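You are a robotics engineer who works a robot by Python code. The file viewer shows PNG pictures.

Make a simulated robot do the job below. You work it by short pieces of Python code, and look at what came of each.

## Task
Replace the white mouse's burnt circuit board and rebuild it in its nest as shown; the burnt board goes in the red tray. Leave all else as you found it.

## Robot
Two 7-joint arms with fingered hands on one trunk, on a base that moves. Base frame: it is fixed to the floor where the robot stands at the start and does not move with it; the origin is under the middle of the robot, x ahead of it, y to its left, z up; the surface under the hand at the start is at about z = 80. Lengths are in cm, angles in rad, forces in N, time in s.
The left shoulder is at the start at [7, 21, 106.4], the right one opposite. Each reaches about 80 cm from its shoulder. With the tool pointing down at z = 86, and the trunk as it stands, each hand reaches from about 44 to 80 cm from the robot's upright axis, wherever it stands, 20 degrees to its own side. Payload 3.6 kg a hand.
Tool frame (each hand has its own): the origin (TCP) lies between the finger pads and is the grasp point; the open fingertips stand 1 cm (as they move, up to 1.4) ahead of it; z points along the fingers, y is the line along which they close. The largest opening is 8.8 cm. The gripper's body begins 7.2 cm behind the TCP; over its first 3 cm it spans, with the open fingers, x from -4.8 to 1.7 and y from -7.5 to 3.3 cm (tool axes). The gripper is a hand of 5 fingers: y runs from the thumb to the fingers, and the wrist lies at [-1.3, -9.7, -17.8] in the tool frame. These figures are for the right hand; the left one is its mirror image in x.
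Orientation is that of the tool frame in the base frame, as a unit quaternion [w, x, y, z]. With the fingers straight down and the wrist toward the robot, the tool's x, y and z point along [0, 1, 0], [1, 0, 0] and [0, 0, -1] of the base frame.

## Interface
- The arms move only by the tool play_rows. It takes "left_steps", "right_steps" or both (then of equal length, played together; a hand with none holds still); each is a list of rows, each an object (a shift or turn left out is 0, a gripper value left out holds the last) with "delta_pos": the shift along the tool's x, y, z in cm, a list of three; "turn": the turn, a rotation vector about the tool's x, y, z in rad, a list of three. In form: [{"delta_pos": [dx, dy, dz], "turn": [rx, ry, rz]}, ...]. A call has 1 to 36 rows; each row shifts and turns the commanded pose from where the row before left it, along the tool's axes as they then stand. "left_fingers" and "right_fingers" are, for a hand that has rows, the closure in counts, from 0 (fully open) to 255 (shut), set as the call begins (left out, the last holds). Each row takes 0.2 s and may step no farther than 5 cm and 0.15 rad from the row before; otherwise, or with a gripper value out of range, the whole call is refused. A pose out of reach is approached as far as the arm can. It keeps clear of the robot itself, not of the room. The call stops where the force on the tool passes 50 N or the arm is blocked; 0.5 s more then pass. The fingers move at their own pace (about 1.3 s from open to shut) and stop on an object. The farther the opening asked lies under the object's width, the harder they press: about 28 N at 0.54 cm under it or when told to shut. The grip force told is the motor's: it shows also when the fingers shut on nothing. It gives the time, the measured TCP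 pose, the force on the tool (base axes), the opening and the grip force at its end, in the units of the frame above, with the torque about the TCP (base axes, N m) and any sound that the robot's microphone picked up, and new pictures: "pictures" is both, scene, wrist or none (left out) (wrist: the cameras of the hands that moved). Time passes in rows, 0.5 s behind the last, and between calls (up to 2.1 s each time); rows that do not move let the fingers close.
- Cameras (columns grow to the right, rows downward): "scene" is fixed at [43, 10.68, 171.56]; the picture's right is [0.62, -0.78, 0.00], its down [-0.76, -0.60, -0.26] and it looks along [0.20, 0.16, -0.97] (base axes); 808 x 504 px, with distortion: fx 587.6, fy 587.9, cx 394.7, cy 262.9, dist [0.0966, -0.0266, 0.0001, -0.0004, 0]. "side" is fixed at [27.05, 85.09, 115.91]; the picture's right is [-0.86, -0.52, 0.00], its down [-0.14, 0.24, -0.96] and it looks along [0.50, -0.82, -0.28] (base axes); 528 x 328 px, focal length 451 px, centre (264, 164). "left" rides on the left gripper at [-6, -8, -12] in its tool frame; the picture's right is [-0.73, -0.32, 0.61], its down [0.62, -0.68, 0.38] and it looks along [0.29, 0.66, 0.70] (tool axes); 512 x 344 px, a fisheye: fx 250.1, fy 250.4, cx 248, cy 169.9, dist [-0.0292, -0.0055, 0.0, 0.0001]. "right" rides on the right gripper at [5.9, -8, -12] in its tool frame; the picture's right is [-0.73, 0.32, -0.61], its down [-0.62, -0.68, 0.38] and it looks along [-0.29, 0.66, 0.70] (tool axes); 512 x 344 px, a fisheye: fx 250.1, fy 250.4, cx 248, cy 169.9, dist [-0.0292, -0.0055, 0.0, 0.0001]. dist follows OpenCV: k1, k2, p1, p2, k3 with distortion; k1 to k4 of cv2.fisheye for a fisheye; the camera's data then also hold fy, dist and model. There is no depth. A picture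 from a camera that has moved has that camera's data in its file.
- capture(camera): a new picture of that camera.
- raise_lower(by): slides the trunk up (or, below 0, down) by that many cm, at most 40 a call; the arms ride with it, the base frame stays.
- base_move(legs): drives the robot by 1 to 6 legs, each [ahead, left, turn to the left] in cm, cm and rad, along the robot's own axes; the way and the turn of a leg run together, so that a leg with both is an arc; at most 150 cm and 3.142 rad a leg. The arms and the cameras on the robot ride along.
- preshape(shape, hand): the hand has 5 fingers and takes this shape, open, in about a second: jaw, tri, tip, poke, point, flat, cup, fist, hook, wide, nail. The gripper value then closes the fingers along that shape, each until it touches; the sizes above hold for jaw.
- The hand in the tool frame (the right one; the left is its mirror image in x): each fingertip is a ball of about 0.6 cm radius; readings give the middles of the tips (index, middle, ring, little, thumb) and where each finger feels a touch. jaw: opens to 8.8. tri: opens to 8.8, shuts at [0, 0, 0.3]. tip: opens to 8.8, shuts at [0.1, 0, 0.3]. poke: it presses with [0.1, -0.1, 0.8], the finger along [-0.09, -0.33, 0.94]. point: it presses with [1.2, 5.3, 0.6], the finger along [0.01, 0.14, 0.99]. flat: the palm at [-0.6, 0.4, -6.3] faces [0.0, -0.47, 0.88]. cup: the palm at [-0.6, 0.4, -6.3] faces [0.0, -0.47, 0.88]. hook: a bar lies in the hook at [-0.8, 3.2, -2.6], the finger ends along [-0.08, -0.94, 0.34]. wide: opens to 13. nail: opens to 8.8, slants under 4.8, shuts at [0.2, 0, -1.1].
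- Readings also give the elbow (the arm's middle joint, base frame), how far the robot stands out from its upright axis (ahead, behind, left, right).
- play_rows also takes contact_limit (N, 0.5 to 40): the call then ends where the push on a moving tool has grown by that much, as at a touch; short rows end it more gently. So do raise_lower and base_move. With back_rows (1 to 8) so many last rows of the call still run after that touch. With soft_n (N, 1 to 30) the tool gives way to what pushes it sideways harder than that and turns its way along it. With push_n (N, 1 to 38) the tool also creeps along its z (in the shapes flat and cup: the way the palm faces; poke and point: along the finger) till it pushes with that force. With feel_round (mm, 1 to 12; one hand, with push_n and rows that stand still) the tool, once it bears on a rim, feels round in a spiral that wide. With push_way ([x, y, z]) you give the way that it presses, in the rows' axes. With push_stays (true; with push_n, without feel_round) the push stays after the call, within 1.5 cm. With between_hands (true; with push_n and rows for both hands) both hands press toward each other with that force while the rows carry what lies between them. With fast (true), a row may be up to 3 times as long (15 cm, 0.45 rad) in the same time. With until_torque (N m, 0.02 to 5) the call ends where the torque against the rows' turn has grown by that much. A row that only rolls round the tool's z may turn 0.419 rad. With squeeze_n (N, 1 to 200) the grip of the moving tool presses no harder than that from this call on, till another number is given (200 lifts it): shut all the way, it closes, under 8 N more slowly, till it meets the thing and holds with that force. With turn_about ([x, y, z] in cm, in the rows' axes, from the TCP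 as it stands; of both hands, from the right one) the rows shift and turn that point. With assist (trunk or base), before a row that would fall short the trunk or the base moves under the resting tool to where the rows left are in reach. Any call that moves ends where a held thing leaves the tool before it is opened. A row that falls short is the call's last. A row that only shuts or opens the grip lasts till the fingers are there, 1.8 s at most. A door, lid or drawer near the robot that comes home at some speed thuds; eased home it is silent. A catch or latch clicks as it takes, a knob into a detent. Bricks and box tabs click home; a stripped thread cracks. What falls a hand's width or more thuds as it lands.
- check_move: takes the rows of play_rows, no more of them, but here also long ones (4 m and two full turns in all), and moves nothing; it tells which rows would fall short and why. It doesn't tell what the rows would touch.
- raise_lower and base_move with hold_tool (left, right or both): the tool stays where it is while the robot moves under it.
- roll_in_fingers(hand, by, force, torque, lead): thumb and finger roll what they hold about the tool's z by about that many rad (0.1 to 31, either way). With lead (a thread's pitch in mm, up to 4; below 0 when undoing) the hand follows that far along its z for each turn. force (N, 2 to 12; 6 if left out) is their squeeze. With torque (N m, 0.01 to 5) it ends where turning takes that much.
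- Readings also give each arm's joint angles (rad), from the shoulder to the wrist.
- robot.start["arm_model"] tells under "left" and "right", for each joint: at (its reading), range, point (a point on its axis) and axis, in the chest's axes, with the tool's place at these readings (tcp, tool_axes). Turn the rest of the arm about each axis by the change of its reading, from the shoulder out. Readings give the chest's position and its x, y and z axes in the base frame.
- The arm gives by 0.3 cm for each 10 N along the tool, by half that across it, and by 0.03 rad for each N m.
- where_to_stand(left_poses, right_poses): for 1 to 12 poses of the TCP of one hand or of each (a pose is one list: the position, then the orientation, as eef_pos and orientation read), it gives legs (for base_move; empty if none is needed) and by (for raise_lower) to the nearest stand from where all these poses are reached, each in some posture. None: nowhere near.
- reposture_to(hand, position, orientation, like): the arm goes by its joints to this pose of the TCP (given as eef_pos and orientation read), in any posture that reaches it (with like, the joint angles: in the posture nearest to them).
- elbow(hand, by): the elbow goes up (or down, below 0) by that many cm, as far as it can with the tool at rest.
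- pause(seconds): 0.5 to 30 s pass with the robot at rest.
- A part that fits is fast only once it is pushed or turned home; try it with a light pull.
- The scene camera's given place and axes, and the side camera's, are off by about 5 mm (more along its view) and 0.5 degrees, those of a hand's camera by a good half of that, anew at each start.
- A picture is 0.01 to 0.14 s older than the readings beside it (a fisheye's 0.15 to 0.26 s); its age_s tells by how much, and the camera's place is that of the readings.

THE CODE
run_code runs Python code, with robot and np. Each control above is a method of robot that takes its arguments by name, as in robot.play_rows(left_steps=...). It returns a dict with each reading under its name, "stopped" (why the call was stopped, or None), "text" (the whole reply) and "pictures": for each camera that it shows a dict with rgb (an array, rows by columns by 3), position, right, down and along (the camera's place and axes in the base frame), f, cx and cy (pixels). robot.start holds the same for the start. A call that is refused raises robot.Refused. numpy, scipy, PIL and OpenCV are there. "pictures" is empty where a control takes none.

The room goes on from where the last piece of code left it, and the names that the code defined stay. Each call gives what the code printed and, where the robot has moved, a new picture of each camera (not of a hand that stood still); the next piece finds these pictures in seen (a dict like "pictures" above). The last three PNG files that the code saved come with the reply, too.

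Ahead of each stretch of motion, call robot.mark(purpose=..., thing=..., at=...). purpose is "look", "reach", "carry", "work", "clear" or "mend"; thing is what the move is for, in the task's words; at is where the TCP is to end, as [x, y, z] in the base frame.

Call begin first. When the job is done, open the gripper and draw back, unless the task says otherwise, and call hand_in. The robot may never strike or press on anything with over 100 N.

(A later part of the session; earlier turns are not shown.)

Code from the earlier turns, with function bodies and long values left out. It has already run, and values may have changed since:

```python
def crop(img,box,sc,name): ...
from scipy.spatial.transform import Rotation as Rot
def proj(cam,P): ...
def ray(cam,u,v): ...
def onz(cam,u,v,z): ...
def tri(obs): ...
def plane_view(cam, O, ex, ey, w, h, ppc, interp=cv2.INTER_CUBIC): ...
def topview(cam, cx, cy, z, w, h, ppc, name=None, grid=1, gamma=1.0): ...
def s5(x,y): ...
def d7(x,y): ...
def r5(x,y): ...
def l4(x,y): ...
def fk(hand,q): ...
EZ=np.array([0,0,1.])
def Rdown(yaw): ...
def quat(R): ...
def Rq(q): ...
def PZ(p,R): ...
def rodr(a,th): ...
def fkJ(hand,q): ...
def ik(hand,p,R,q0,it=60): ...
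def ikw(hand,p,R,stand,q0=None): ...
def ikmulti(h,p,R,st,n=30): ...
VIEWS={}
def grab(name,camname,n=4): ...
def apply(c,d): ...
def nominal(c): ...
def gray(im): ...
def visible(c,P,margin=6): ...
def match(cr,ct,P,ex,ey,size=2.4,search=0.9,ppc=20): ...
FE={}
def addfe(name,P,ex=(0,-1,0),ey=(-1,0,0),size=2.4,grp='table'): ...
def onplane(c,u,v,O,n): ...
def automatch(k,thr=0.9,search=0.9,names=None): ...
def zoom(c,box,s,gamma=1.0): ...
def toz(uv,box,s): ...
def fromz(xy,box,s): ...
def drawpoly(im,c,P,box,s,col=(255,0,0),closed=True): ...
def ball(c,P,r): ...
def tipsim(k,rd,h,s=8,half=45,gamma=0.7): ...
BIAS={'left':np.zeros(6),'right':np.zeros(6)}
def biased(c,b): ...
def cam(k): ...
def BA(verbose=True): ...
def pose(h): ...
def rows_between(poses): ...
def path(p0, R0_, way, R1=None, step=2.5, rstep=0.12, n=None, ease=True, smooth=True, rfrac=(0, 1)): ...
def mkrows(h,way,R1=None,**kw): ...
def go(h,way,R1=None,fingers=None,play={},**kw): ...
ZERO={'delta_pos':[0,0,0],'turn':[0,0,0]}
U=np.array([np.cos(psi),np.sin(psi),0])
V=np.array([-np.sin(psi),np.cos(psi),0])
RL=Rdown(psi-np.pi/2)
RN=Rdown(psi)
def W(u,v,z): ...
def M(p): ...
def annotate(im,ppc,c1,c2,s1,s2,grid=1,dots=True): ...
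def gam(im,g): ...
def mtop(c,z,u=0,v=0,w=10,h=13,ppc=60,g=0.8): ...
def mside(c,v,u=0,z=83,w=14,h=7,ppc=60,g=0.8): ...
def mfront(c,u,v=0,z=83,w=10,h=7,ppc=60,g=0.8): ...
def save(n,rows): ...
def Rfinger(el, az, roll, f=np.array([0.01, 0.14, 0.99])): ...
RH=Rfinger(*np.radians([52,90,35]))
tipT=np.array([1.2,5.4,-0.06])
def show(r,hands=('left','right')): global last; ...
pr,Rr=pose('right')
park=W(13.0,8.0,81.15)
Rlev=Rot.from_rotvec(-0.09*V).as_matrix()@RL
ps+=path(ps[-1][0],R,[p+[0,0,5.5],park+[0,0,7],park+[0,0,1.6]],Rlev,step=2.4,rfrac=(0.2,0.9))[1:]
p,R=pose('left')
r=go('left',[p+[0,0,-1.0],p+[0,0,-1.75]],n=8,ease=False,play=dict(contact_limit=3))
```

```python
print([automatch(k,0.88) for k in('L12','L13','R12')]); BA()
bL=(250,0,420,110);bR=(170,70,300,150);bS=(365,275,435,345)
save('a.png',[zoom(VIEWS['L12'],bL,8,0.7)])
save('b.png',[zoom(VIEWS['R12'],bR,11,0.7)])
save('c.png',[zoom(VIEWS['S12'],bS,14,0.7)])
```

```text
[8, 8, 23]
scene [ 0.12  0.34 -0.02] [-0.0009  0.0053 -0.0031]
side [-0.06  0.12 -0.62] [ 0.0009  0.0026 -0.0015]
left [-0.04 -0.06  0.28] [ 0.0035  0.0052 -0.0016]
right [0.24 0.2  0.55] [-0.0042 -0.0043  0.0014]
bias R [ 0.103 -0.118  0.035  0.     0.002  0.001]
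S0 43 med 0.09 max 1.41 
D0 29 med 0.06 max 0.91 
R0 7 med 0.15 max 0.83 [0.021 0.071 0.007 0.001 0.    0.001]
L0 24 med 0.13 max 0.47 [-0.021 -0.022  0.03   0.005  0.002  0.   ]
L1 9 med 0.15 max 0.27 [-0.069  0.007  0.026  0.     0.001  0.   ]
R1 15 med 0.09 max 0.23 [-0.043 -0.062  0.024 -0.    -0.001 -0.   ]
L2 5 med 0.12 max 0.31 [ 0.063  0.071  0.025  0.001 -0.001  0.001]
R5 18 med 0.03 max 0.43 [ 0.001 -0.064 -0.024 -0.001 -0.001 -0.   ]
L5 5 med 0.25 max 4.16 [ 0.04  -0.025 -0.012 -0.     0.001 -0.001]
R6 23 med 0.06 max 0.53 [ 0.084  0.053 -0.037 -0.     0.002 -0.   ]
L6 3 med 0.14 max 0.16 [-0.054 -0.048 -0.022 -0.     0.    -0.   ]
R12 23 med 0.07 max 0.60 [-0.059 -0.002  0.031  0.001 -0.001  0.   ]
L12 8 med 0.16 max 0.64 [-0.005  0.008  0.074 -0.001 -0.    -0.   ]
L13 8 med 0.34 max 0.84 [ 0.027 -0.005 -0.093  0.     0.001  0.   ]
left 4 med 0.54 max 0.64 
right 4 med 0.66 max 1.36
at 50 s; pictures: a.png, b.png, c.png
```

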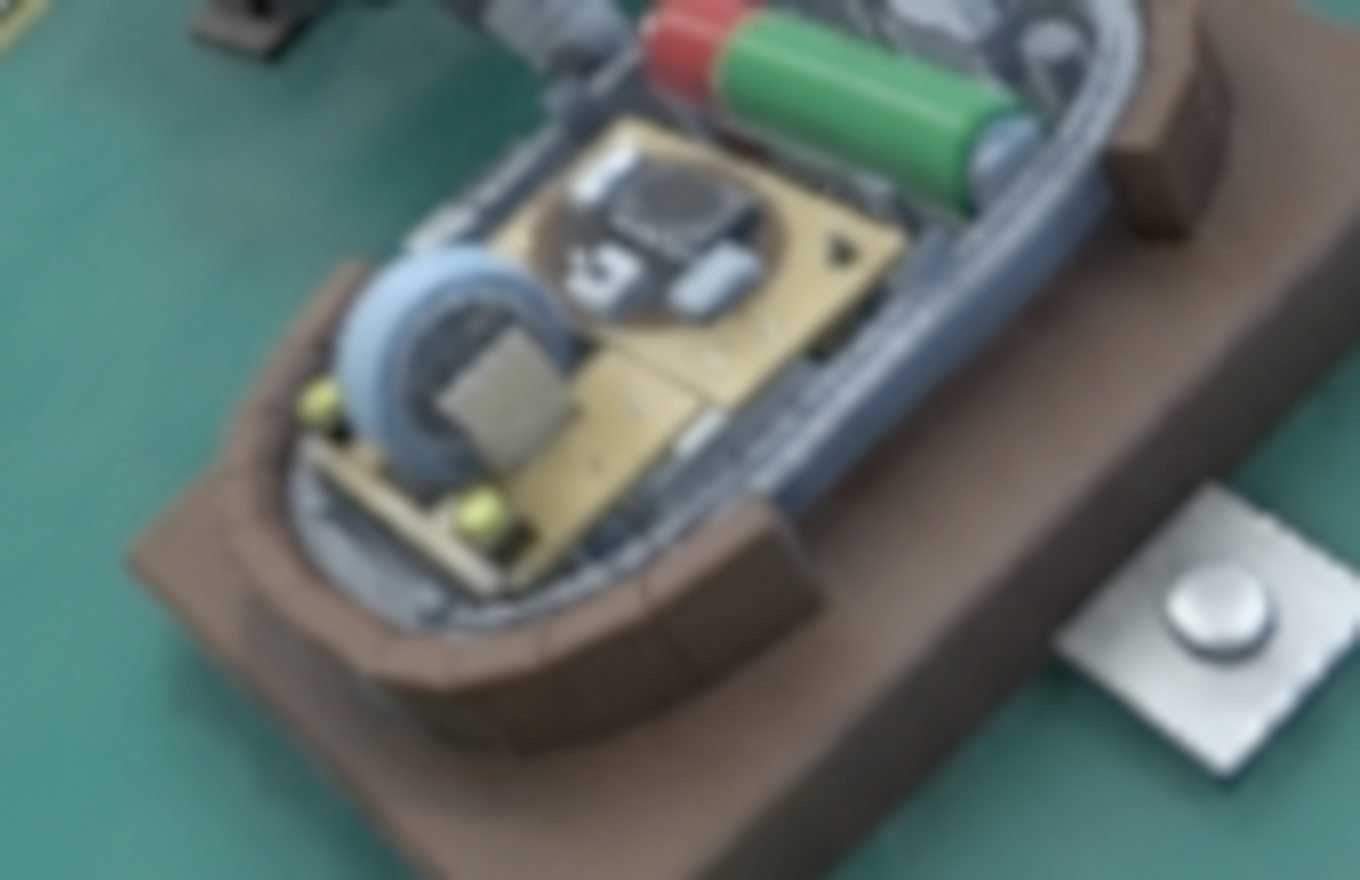

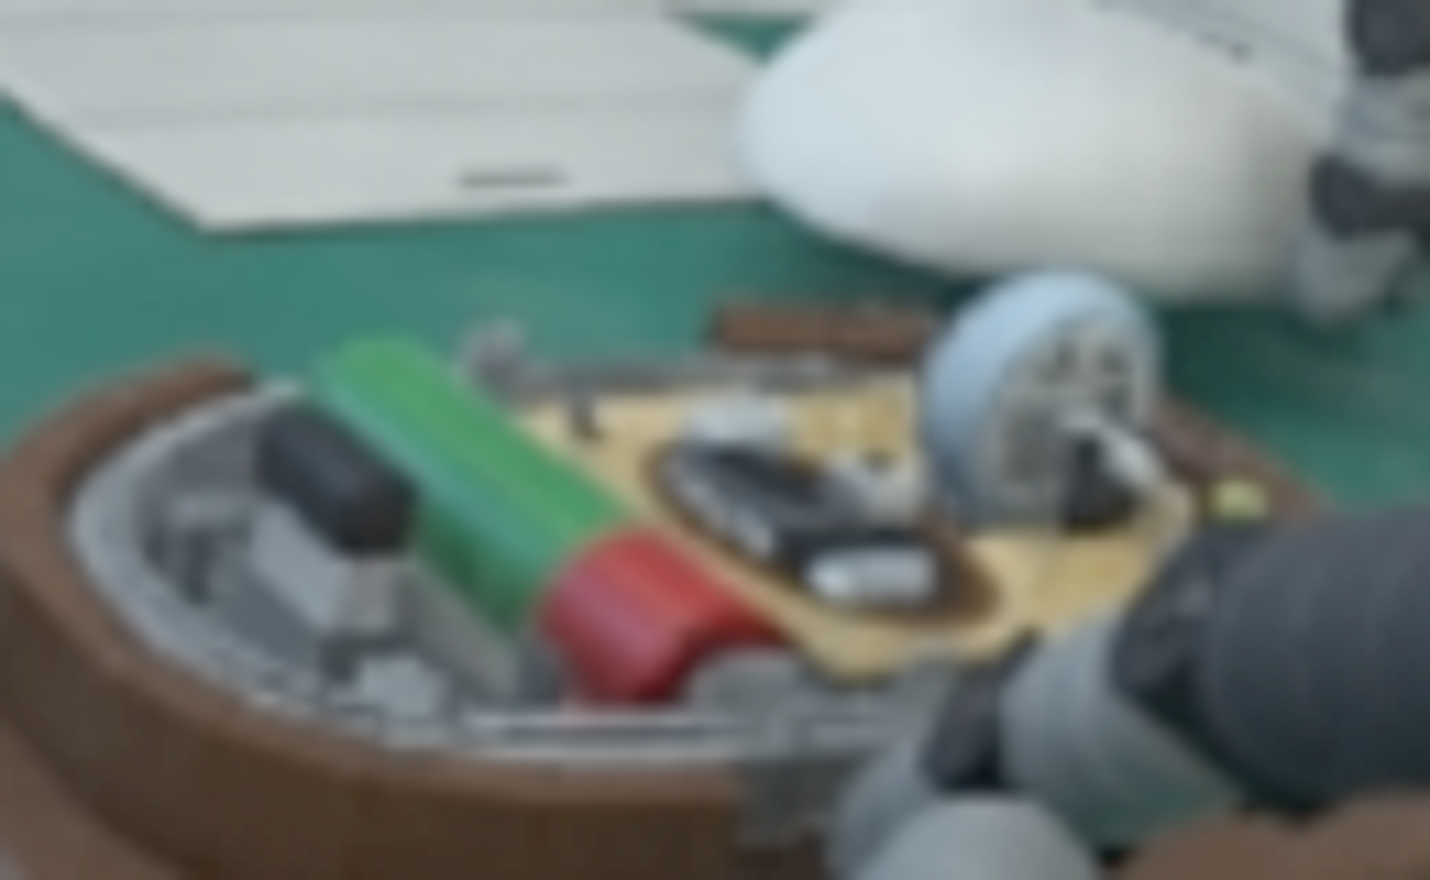

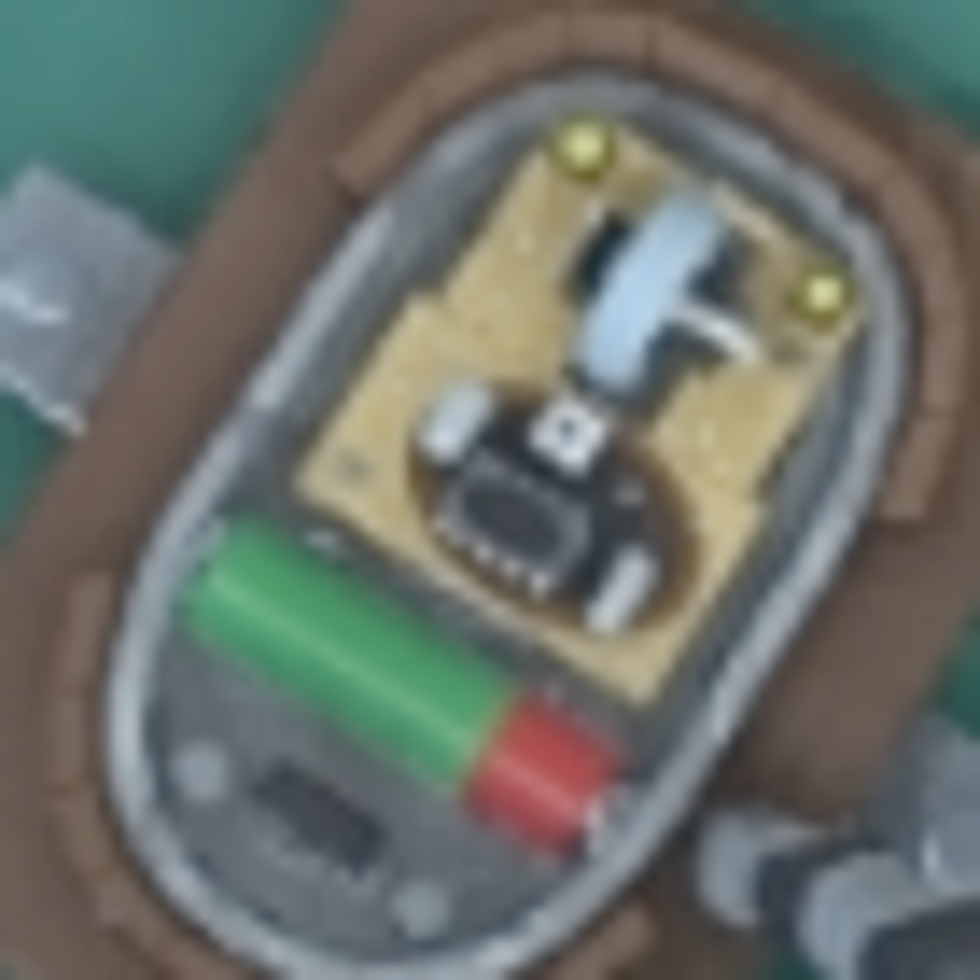

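```python
def fL(x,y): return ('L12',*fromz((x,y),bL,8))
def fR(x,y): return ('R12',*fromz((x,y),bR,11))
def fS(x,y): return ('S12',*fromz((x,y),bS,14))
def T3(*o):
    p,e=tri([(cam(k),u,v) for k,u,v in o]); return np.round(M(p),2),e
print('RR corner',T3(fL(628,116),fR(850,685),fS(645,703)))
print('RL corner',T3(fL(908,238),fS(292,487),fR(505,412)))
print('btn R',T3(fL(318,400),fR(1238,495),fS(822,291)))
print('btn L',T3(fL(479,508),fS(582,146)))
print('dpi',T3(fL(598,270),fR(874,462),fS(566,428)))
print('pin RL',T3(fL(842,250),fR(585,425),fS(352,466)))
print('step L',T3(fL(724,407),fS(412,297)))
print('axle end',T3(fR(1150,478),fS(752,348)))
print('wheel ctr',T3(fL(462,372),fR(1040,410),fS(648,292)))
print('cap L',T3(fL(712,272),fR(742,412),fS(455,422)))
print('cap R',T3(fL(606,170),fR(872,570),fS(621,592)))
save('a.png',[[mside(cam('L12'),0.42,u=2.5,z=83,w=6,h=4,ppc=120),mside(cam('R12'),-0.2,u=2.5,z=83,w=6,h=4,ppc=120)],[mside(cam('L12'),1.0,u=2.5,z=83,w=6,h=4,ppc=120),mside(cam('R12'),-0.7,u=2.5,z=83,w=6,h=4,ppc=120)]])
save('b.png',[[mtop(cam('S12'),82.4,w=8,h=12,ppc=90),mtop(cam('L12'),82.4,w=8,h=12,ppc=90)]])
```

```text
RR corner (array([-0.97, -2.2 , 82.36]), [array([-0.7,  0.7]), array([-1.2, -0.7]), array([0.3, 0.4])])
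RL corner (array([-0.93,  2.37, 82.42]), [array([-0.3,  0.1]), array([ 0.1, -0.1]), array([-0.6, -0. ])])
btn R (array([ 3.89, -1.47, 82.95]), [array([-0.3, -0.2]), array([-0.4,  0.2]), array([ 0. , -0.1])])
btn L (array([ 3.87,  1.62, 82.94]), [array([-0.1,  0.1]), array([-0.,  0.])])
dpi (array([ 1.13,  0.11, 82.81]), [array([-0.2,  0.3]), array([-0.5, -0.2]), array([0.2, 0.1])])
pin RL (array([-0.43,  1.93, 82.46]), [array([-0.5,  0.4]), array([-0.5, -0.2]), array([0. , 0.1])])
step L (array([ 1.57,  2.36, 82.43]), [array([ 0.4, -0.2]), array([ 0.2, -0.1])])
axle end (array([ 2.94, -1.21, 83.11]), [array([-0.8, -0.2]), array([ 0.5, -0.1])])
wheel ctr (array([ 2.88,  0.11, 83.09]), [array([-0.5, -0.2]), array([-0.9,  0.2]), array([ 0.3, -0.2])])
cap L (array([ 0.57,  1.21, 82.77]), [array([-0.8, -0.1]), array([-0.9,  0.2]), array([ 0.1, -0.1])])
cap R (array([-8.000e-02, -1.320e+00,  8.266e+01]), [array([-0.6,  0.1]), array([-0.8, -0. ]), array([0.1, 0. ])])
at 50 s; pictures: a.png, b.png
```

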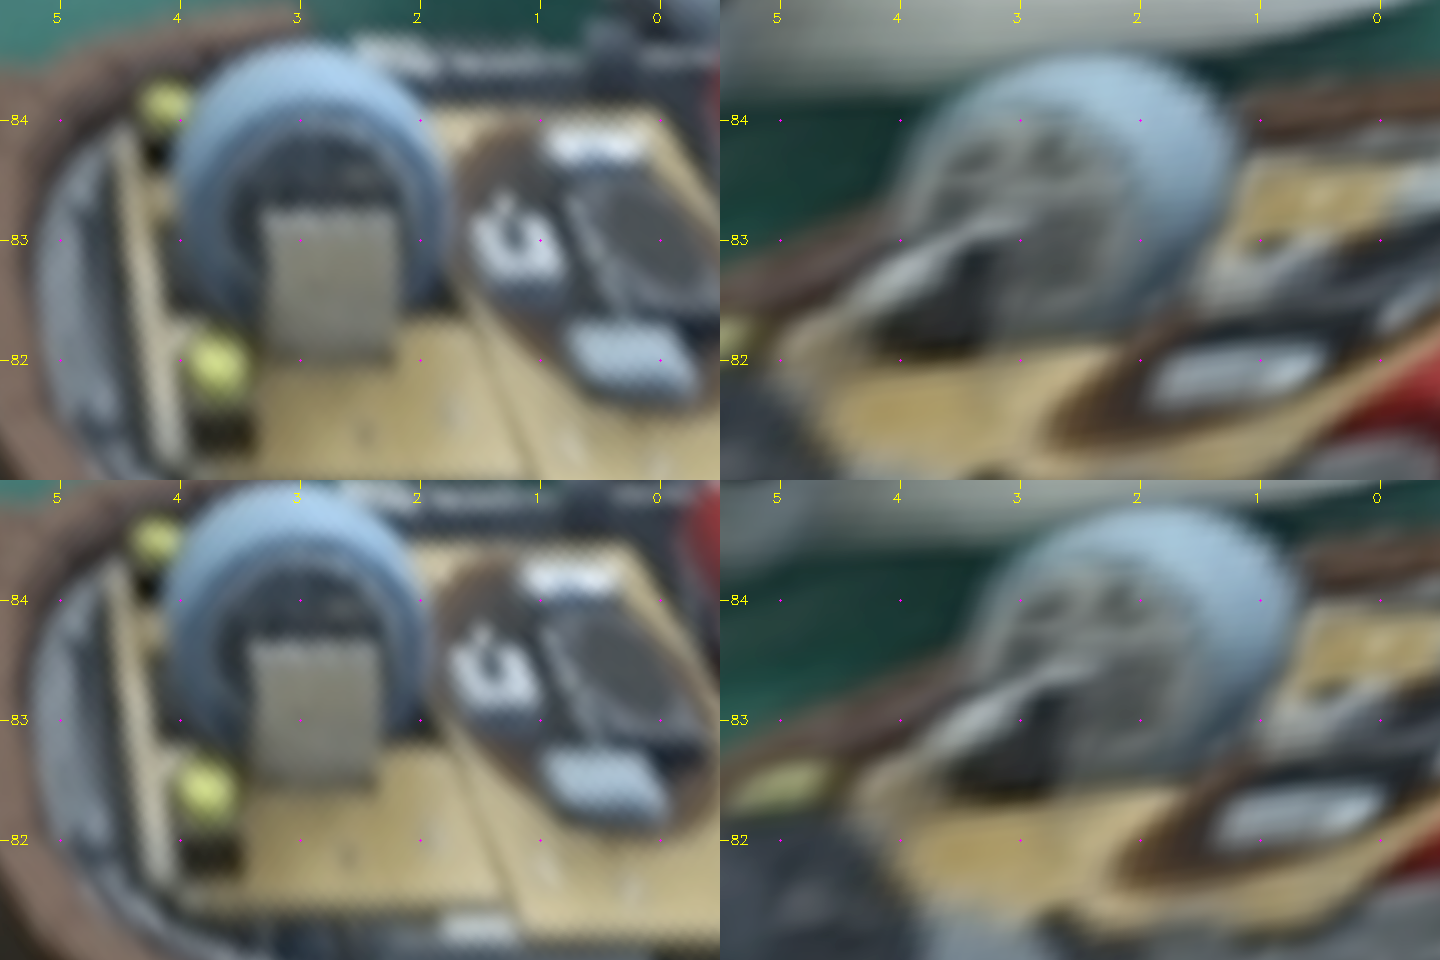

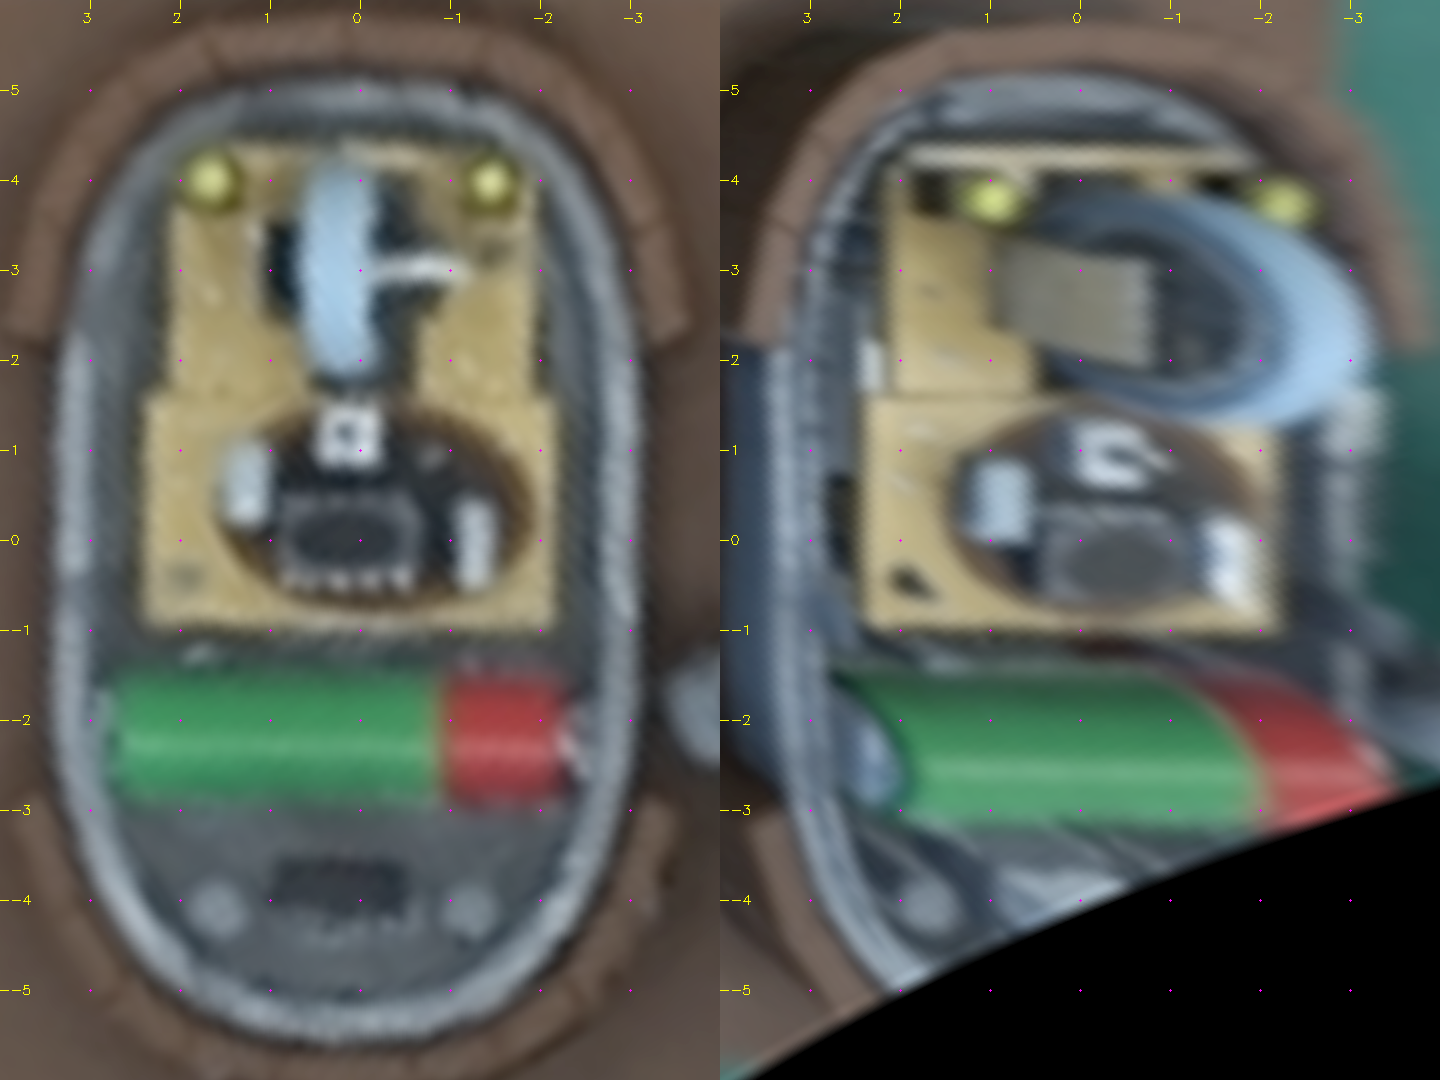

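```python
COV_PARK=pose('left'); p,R=COV_PARK
robot.mark(purpose='clear',thing="white mouse's cover",at=[float(a) for a in p+[0,0,4]])
r=robot.play_rows(left_steps=[ZERO]*2,left_fingers=45); show(r,('left',))
grab('L14','left')
hov=W(2.9,0.12,87.3)
robot.mark(purpose='reach',thing="white mouse's scroll wheel",at=[float(a) for a in W(2.9,0.12,84)])
r=go('left',[p+[0,0,6.5],hov+[0,0,2.5]+3*U+2*V,hov],RL,step=2.4,rfrac=(0.2,1))
r=robot.preshape(shape='nail',hand='left'); show(r,('left',)); print(r['left_fingertips'])
r=robot.play_rows(left_steps=[ZERO]*1,left_fingers=190); show(r,('left',)); print(r['left_fingertips'])
grab('L15','left');grab('R15','right');grab('D15','side');grab('S15','scene')
save('a.png',[zoom(VIEWS['R15'],(200,0,340,140),8,0.7)])
save('b.png',[zoom(VIEWS['L15'],(170,130,370,300),6,0.7)])
save('c.png',[zoom(VIEWS['D15'],(260,170,380,280),9,0.7)])
```

```text
t 51.3 stopped: None
  left [68.05, 28.21, 81.16] M [13.04  7.89 81.16] [-0.003, 0.997, 0.06, 0.044] F [-0.2, 0.1, 0.4] T [0.0, 0.02, 0.0] gap 7.37 grip 0.0 q [1.36, 0.819, -1.527, 1.656, 1.782, -0.913, -0.777]
  | left_mean force: [-0.17, 0.02, 0.16]
  | right_mean force: [-0.02, 0.11, 0.02]
t 54.0 stopped: None
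  left [58.97, 19.37, 87.32] M [ 2.96  0.2  87.32] [0.0, 0.998, 0.061, 0.001] F [0.2, 0.3, -1.3] T [0.02, 0.02, -0.02] gap 7.37 grip 0.1 q [1.531, 0.749, -1.552, 1.995, 1.686, -0.942, -0.248]
t 54.9 stopped: None
  left [59.0, 19.37, 87.31] M [ 2.99  0.19 87.31] [0.0, 0.998, 0.061, 0.001] F [0.4, -0.6, 0.3] T [0.01, -0.02, -0.02] gap 7.81 grip 0.1 q [1.531, 0.75, -1.552, 1.993, 1.686, -0.942, -0.25]
[[-0.17, 4.88, 0.26], [0.82, -0.29, -3.82], [2.07, -0.57, -4.69], [3.08, -0.69, -5.14], [-0.03, -5.08, 0.15]]
t 56.8 stopped: None
  left [59.0, 19.37, 87.31] M [ 2.99  0.19 87.31] [0.0, 0.998, 0.061, 0.001] F [0.6, 0.7, 0.4] T [0.0, 0.01, 0.03] gap 2.22 grip 0.0 q [1.531, 0.75, -1.552, 1.993, 1.686, -0.942, -0.25]
  | left_mean force: [-0.01, -0.14, -0.09]
  | right_mean force: [0.15, 0.04, 0.13]
[[-0.23, 1.53, -1.12], [0.72, -0.22, -3.91], [2.07, -0.57, -4.69], [3.08, -0.69, -5.14], [-0.18, -1.79, -1.28]]
at 57 s; pictures: scene, left, side, a.png, b.png, c.png
```

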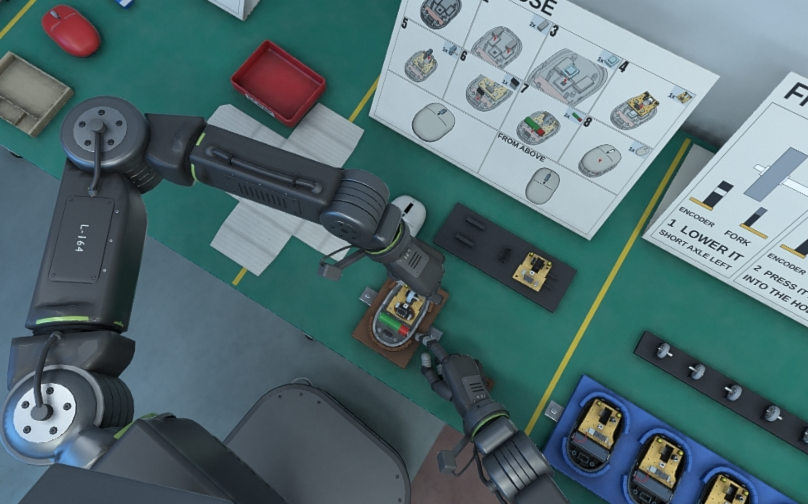

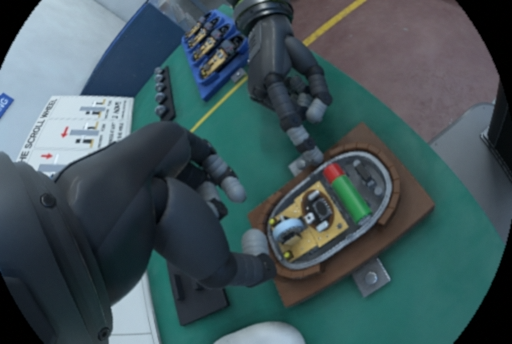

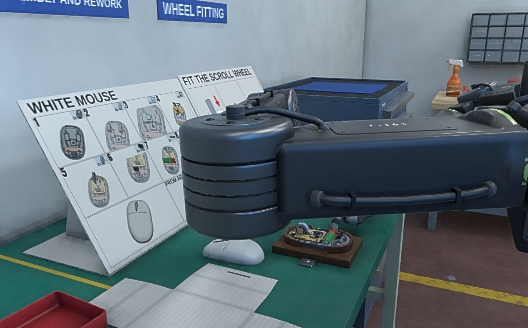

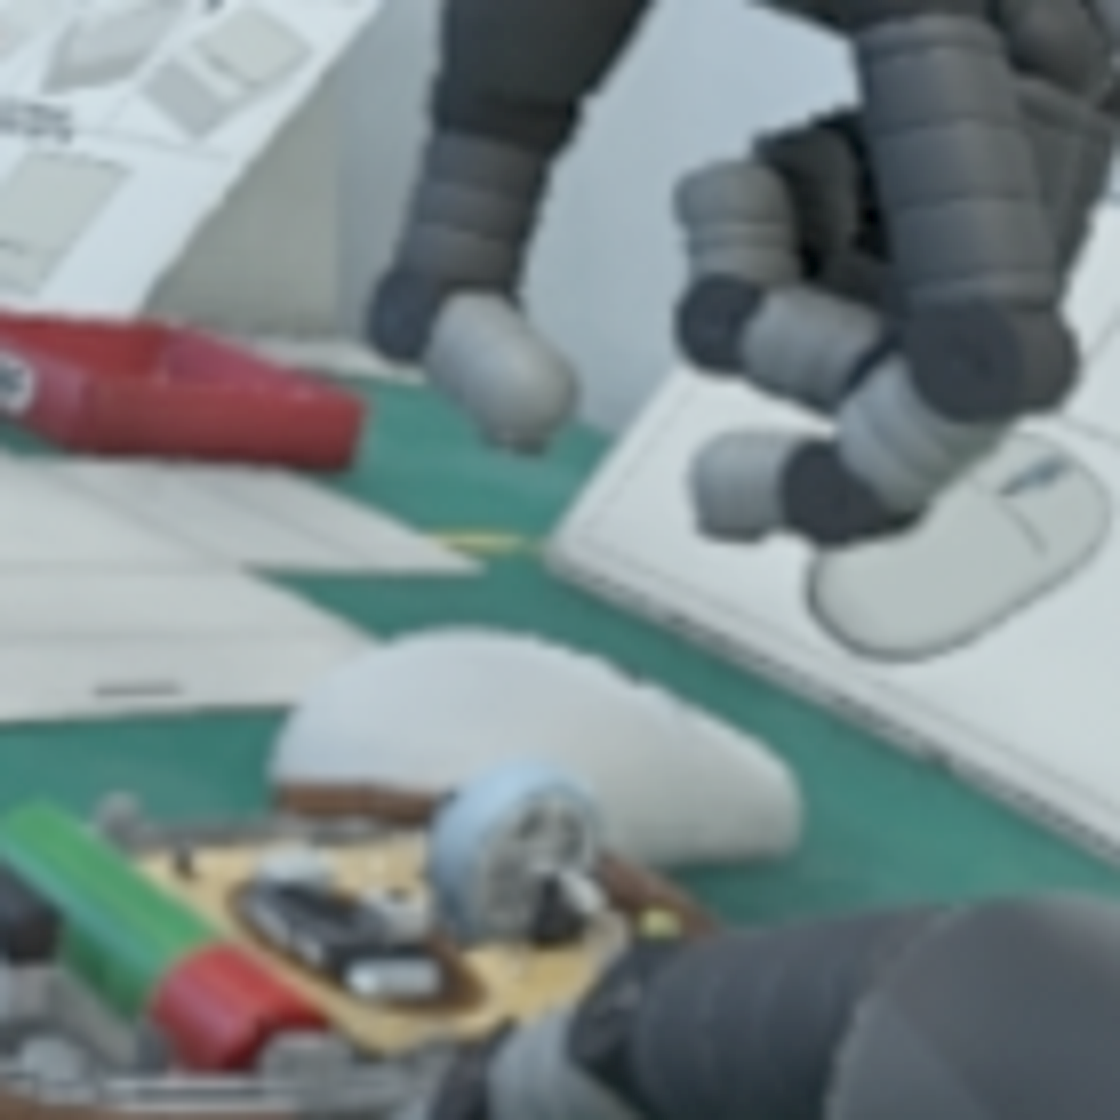

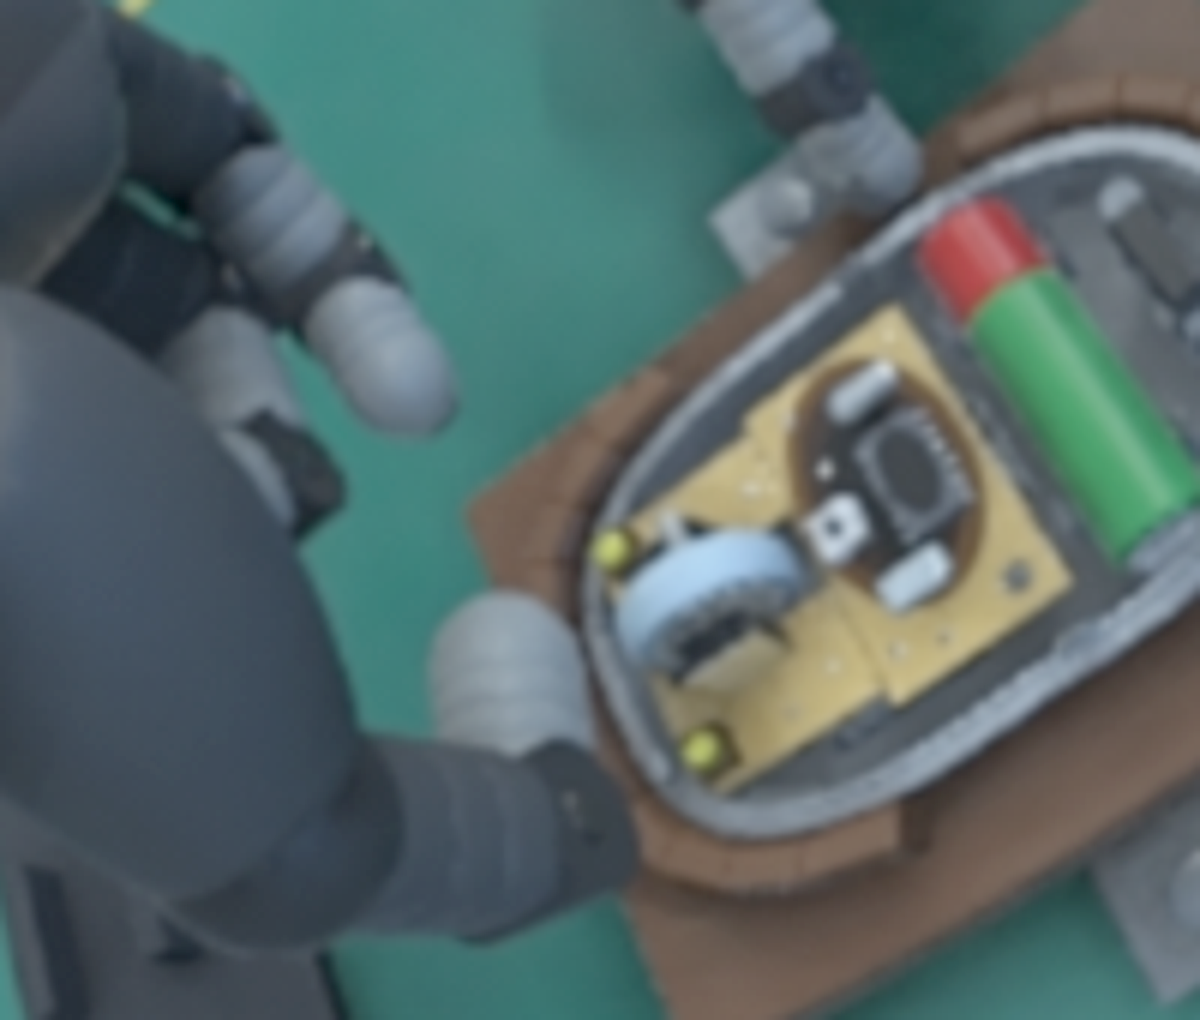

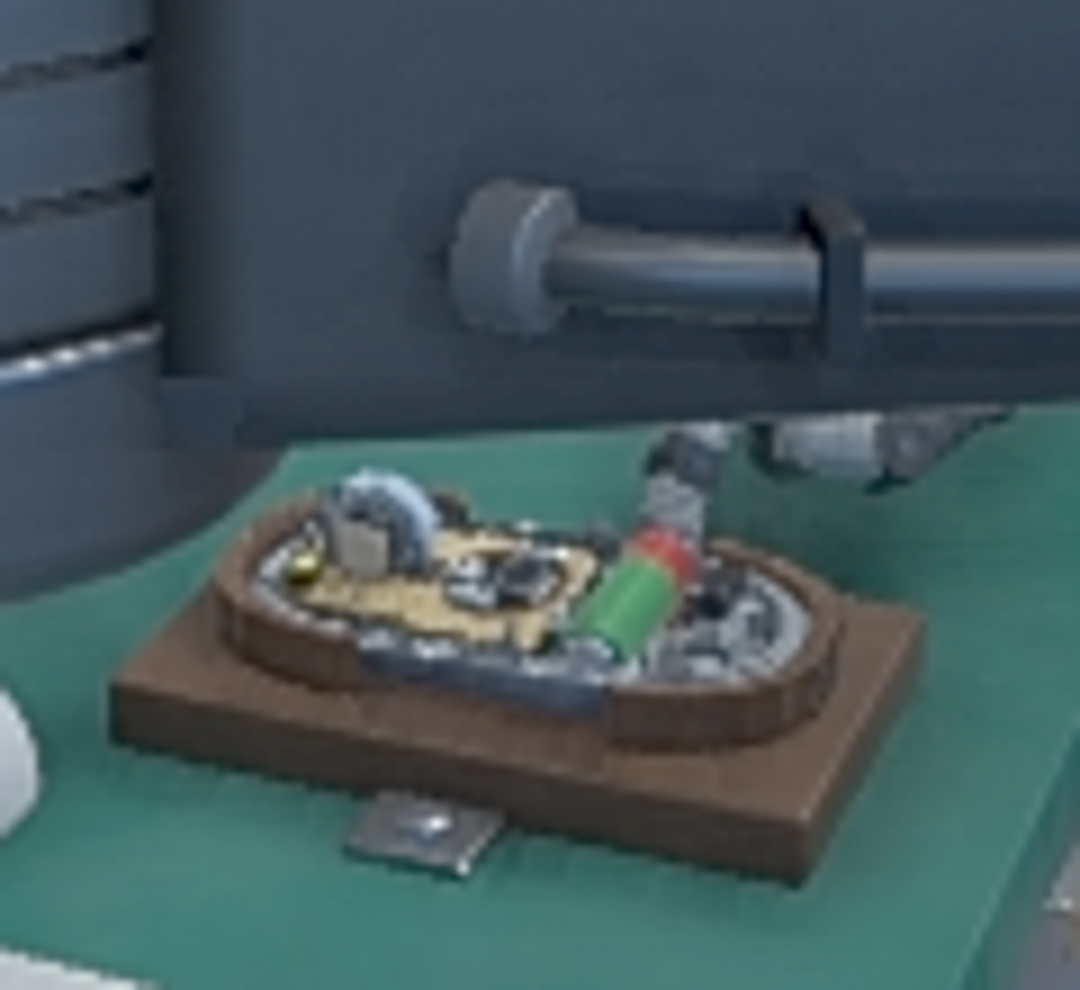

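```python
print([automatch(k,0.88) for k in('L15','R15')])
for k in ('L5',): 
    for n,f in FE.items():
        if k in f['obs'] and np.linalg.norm(proj(cam(k),f['P'])[0]-f['obs'][k])>1.5: f['obs'].pop(k)
BA(False)
# capsule models (right-hand tool frame)
def caps(kind,gap=2.4):
    c=[([-1.3,-9.7,-17.8],[-1.3,-6,-13],3.6),([0.6,-4.5,-11],[0.8,2.6,-6.5],1.3),([-3.2,-4.5,-11],[-3.4,1.2,-7.3],1.3),([-1.3,-4.5,-11],[-1.3,2.4,-6.6],1.5),
       ([5.9,-8,-12],[6.2,-8.8,-13],2.0),([6,-8.8,-13],[1.5,-7.5,-14],0.8),([-1,2,-6],[-1,2.5,-3],0.8),([-2.3,1.5,-6],[-2.3,2,-3.2],0.8),([-3.5,1,-7],[-3.5,1,-4],0.8)]
    if kind=='point': c+=[([0.9,3,-6.5],[1.2,5.4,0],0.7),([0.5,-3,-8.5],[1.3,0,-3.5],1.1),([1.3,0,-3.5],[1.5,2.7,-2.3],0.7)]
    else: c+=[([0.7,2.8,-6.3],[0.3,gap/2+2.0,-2.5],0.75),([0.3,gap/2+2.0,-2.5],[0.1,gap/2+.6,0.3],0.65),([0.3,-3.5,-8.5],[0.1,-gap/2-1.8,-4],1.3),([0.1,-gap/2-1.8,-4],[0,-gap/2-.6,0.3],0.7)]
    return c
def cloud(h,p,R,kind,gap=2.4):
    P=[];Rr=[];I=[]
    for i,(a,b,r_) in enumerate(caps(kind,gap)):
        a=np.array(a,float);b=np.array(b,float)
        if h=='left': a[0]*=-1;b[0]*=-1
        for t in np.linspace(0,1,12): P.append(p+R@(a+(b-a)*t));Rr.append(r_);I.append(i)
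    return np.array(P),np.array(Rr),I
def clear(pl,Rl,pr,Rr,gap=2.4,kind='point'):
    A,ra,ia=cloud('left',pl,Rl,'tip',gap);B_,rb,ib=cloud('right',pr,Rr,kind)
    D=np.linalg.norm(A[:,None]-B_[None],axis=2)-ra[:,None]-rb[None]
    out={}
    for nm,m in(('all',np.ones(len(A),bool)),('cam',np.isin(ia,[4,5])),('body',np.isin(ia,[0,1,2,3]))):
        d=D[m]; i,j=np.unravel_index(d.argmin(),d.shape); out[nm]=(round(d.min(),1),np.array(ia)[m][i],ib[j])
    return out
for tipc,pl,g in((W(-0.25,-0.88,83.3),W(2.9,0.12,83.85),3.0),(W(-2.25,-0.3,83.75),W(2.88,0.83,83.6),1.7),(W(-0.25,-0.88,83.3),W(2.9,0.12,87.3),3.0)):
    print(clear(pl,RN,tipc-RH@tipT,RH,g))
p,R=pose('left')
print(robot.check_move(left_steps=mkrows('left',[W(2.9,0.12,86.5)],RN))['text'])
stand=(last['chest position'][0],last['chest position'][1],0.003,last['chest position'][2]);print(stand)
for P_ in (W(2.9,0.12,83.8),W(18,-8.4,82),W(18.3,-13.3,82),W(18.3,-13.3,88)):
    q,err,mg,P=ikw('left',P_,RN,stand,[1.9,0.1,-2.3,2.1,0.8,-1.2,2.3]); print(np.round(q,2),round(err,2),np.round(mg.min(),2),np.round(P[3]))
```

```text
[5, 23]
{'all': (np.float64(0.1), np.int64(12), 9), 'cam': (np.float64(4.6), np.int64(4), 1), 'body': (np.float64(5.5), np.int64(1), 1)}
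{'all': (np.float64(2.2), np.int64(12), 9), 'cam': (np.float64(3.9), np.int64(4), 1), 'body': (np.float64(6.0), np.int64(1), 1)}
{'all': (np.float64(2.2), np.int64(12), 9), 'cam': (np.float64(7.6), np.int64(4), 4), 'body': (np.float64(7.8), np.int64(1), 1)}
every row is in reach
left fingertips at the last pose, as now bent (base frame): [[60.4, 19.3, 87.6], [58.4, 19.9, 90.4], [57.9, 21.3, 91.2], [57.7, 22.2, 91.7], [57.0, 18.9, 87.7]]
(15.44, 16.18, 0.003, 106.17)
[ 2.13  0.21 -2.27  2.19  1.08 -1.12  2.23] 0.0 0.29 [ 49.  41. 121.]
[ 1.79  0.05 -2.1   1.38  1.19 -1.06  1.65] 0.0 0.36 [ 52.  36. 112.]
[ 1.73 -0.09 -2.05  1.17  1.23 -1.09  1.57] 0.0 0.31 [ 52.  32. 110.]
[ 1.88 -0.09 -2.07  1.19  1.39 -1.1   1.52] 0.0 0.31 [ 51.  32. 114.]
at 57 s; pictures: scene, side
```

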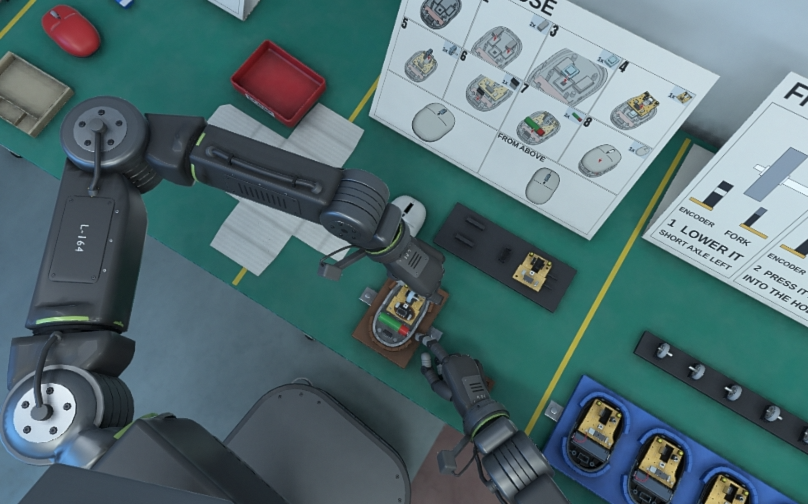

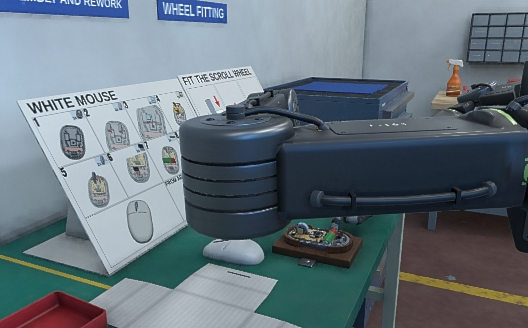

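```python
def both(psL,psR,**kw):
    n=max(len(psL),len(psR)); psL=psL+[psL[-1]]*(n-len(psL)); psR=psR+[psR[-1]]*(n-len(psR))
    r=robot.play_rows(left_steps=rows_between(psL),right_steps=rows_between(psR),**kw); show(r); return r
def rtip():
    p,R=pose('right'); return p+BIAS['right'][:3]+R@tipT
robot.mark(purpose='reach',thing="white mouse's scroll wheel",at=[float(a) for a in W(2.9,0.12,83.9)])
r=robot.preshape(shape='tip',hand='left'); show(r,('left',))
pl,Rl=pose('left');pr,Rr=pose('right'); t0=rtip(); print(M(t0))
d=lambda q: pr+(q-t0)
psL=path(pl,Rl,[W(2.9,0.12,86.3)],RN,rstep=0.145)
psR=path(pr,Rr,[d(W(-1.5,-4.3,85.0)),d(W(-0.7,-1.8,85.0)),d(W(-0.5,-0.98,83.95))],Rr,n=len(psL)-1)
r=both(psL,psR,left_fingers=165); print(r['left_fingertips'],M(rtip()))
grab('L16','left');grab('R16','right');grab('S16','scene');grab('D16','side')
save('a.png',[zoom(VIEWS['R16'],(190,40,330,180),8,0.7)])
save('b.png',[zoom(VIEWS['L16'],(170,110,370,290),6,0.7)])
save('c.png',[zoom(VIEWS['D16'],(260,160,380,280),9,0.7)])
```

```text
t 57.7 stopped: None
  left [59.0, 19.37, 87.31] M [ 2.99  0.19 87.31] [0.0, 0.998, 0.061, 0.001] F [-0.1, 0.5, -0.1] T [0.02, -0.03, 0.0] gap 8.11 grip 0.1 q [1.531, 0.75, -1.552, 1.993, 1.686, -0.942, -0.25]
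[-1.79965542 -4.1331882  82.4413433 ]
t 61.3 stopped: None
  left [58.63, 19.21, 86.31] M [2.610e+00 8.000e-02 8.631e+01] [0.001, 0.664, 0.748, 0.002] F [0.1, 0.2, 0.1] T [-0.02, -0.02, 0.02] gap 2.97 grip 0.1 q [1.916, 0.398, -1.976, 2.218, 1.049, -1.417, 2.033]
  right [52.3, 13.9, 82.12] M [-4.31 -4.44 82.12] [-0.19, 0.374, 0.881, 0.217] F [0.2, -0.7, 0.6] T [0.01, -0.01, 0.0] gap 8.07 grip 0.0 q [1.208, 1.011, -1.648, 2.313, -2.267, 0.421, -2.185]
[[-0.11, 2.12, 0.39], [0.72, -0.22, -3.91], [2.07, -0.57, -4.69], [3.15, -0.72, -5.28], [0.03, -2.23, 0.28]] [-0.55712643 -0.92889082 84.1113433 ]
at 61 s; pictures: scene, right, left, side, a.png, b.png, c.png
```

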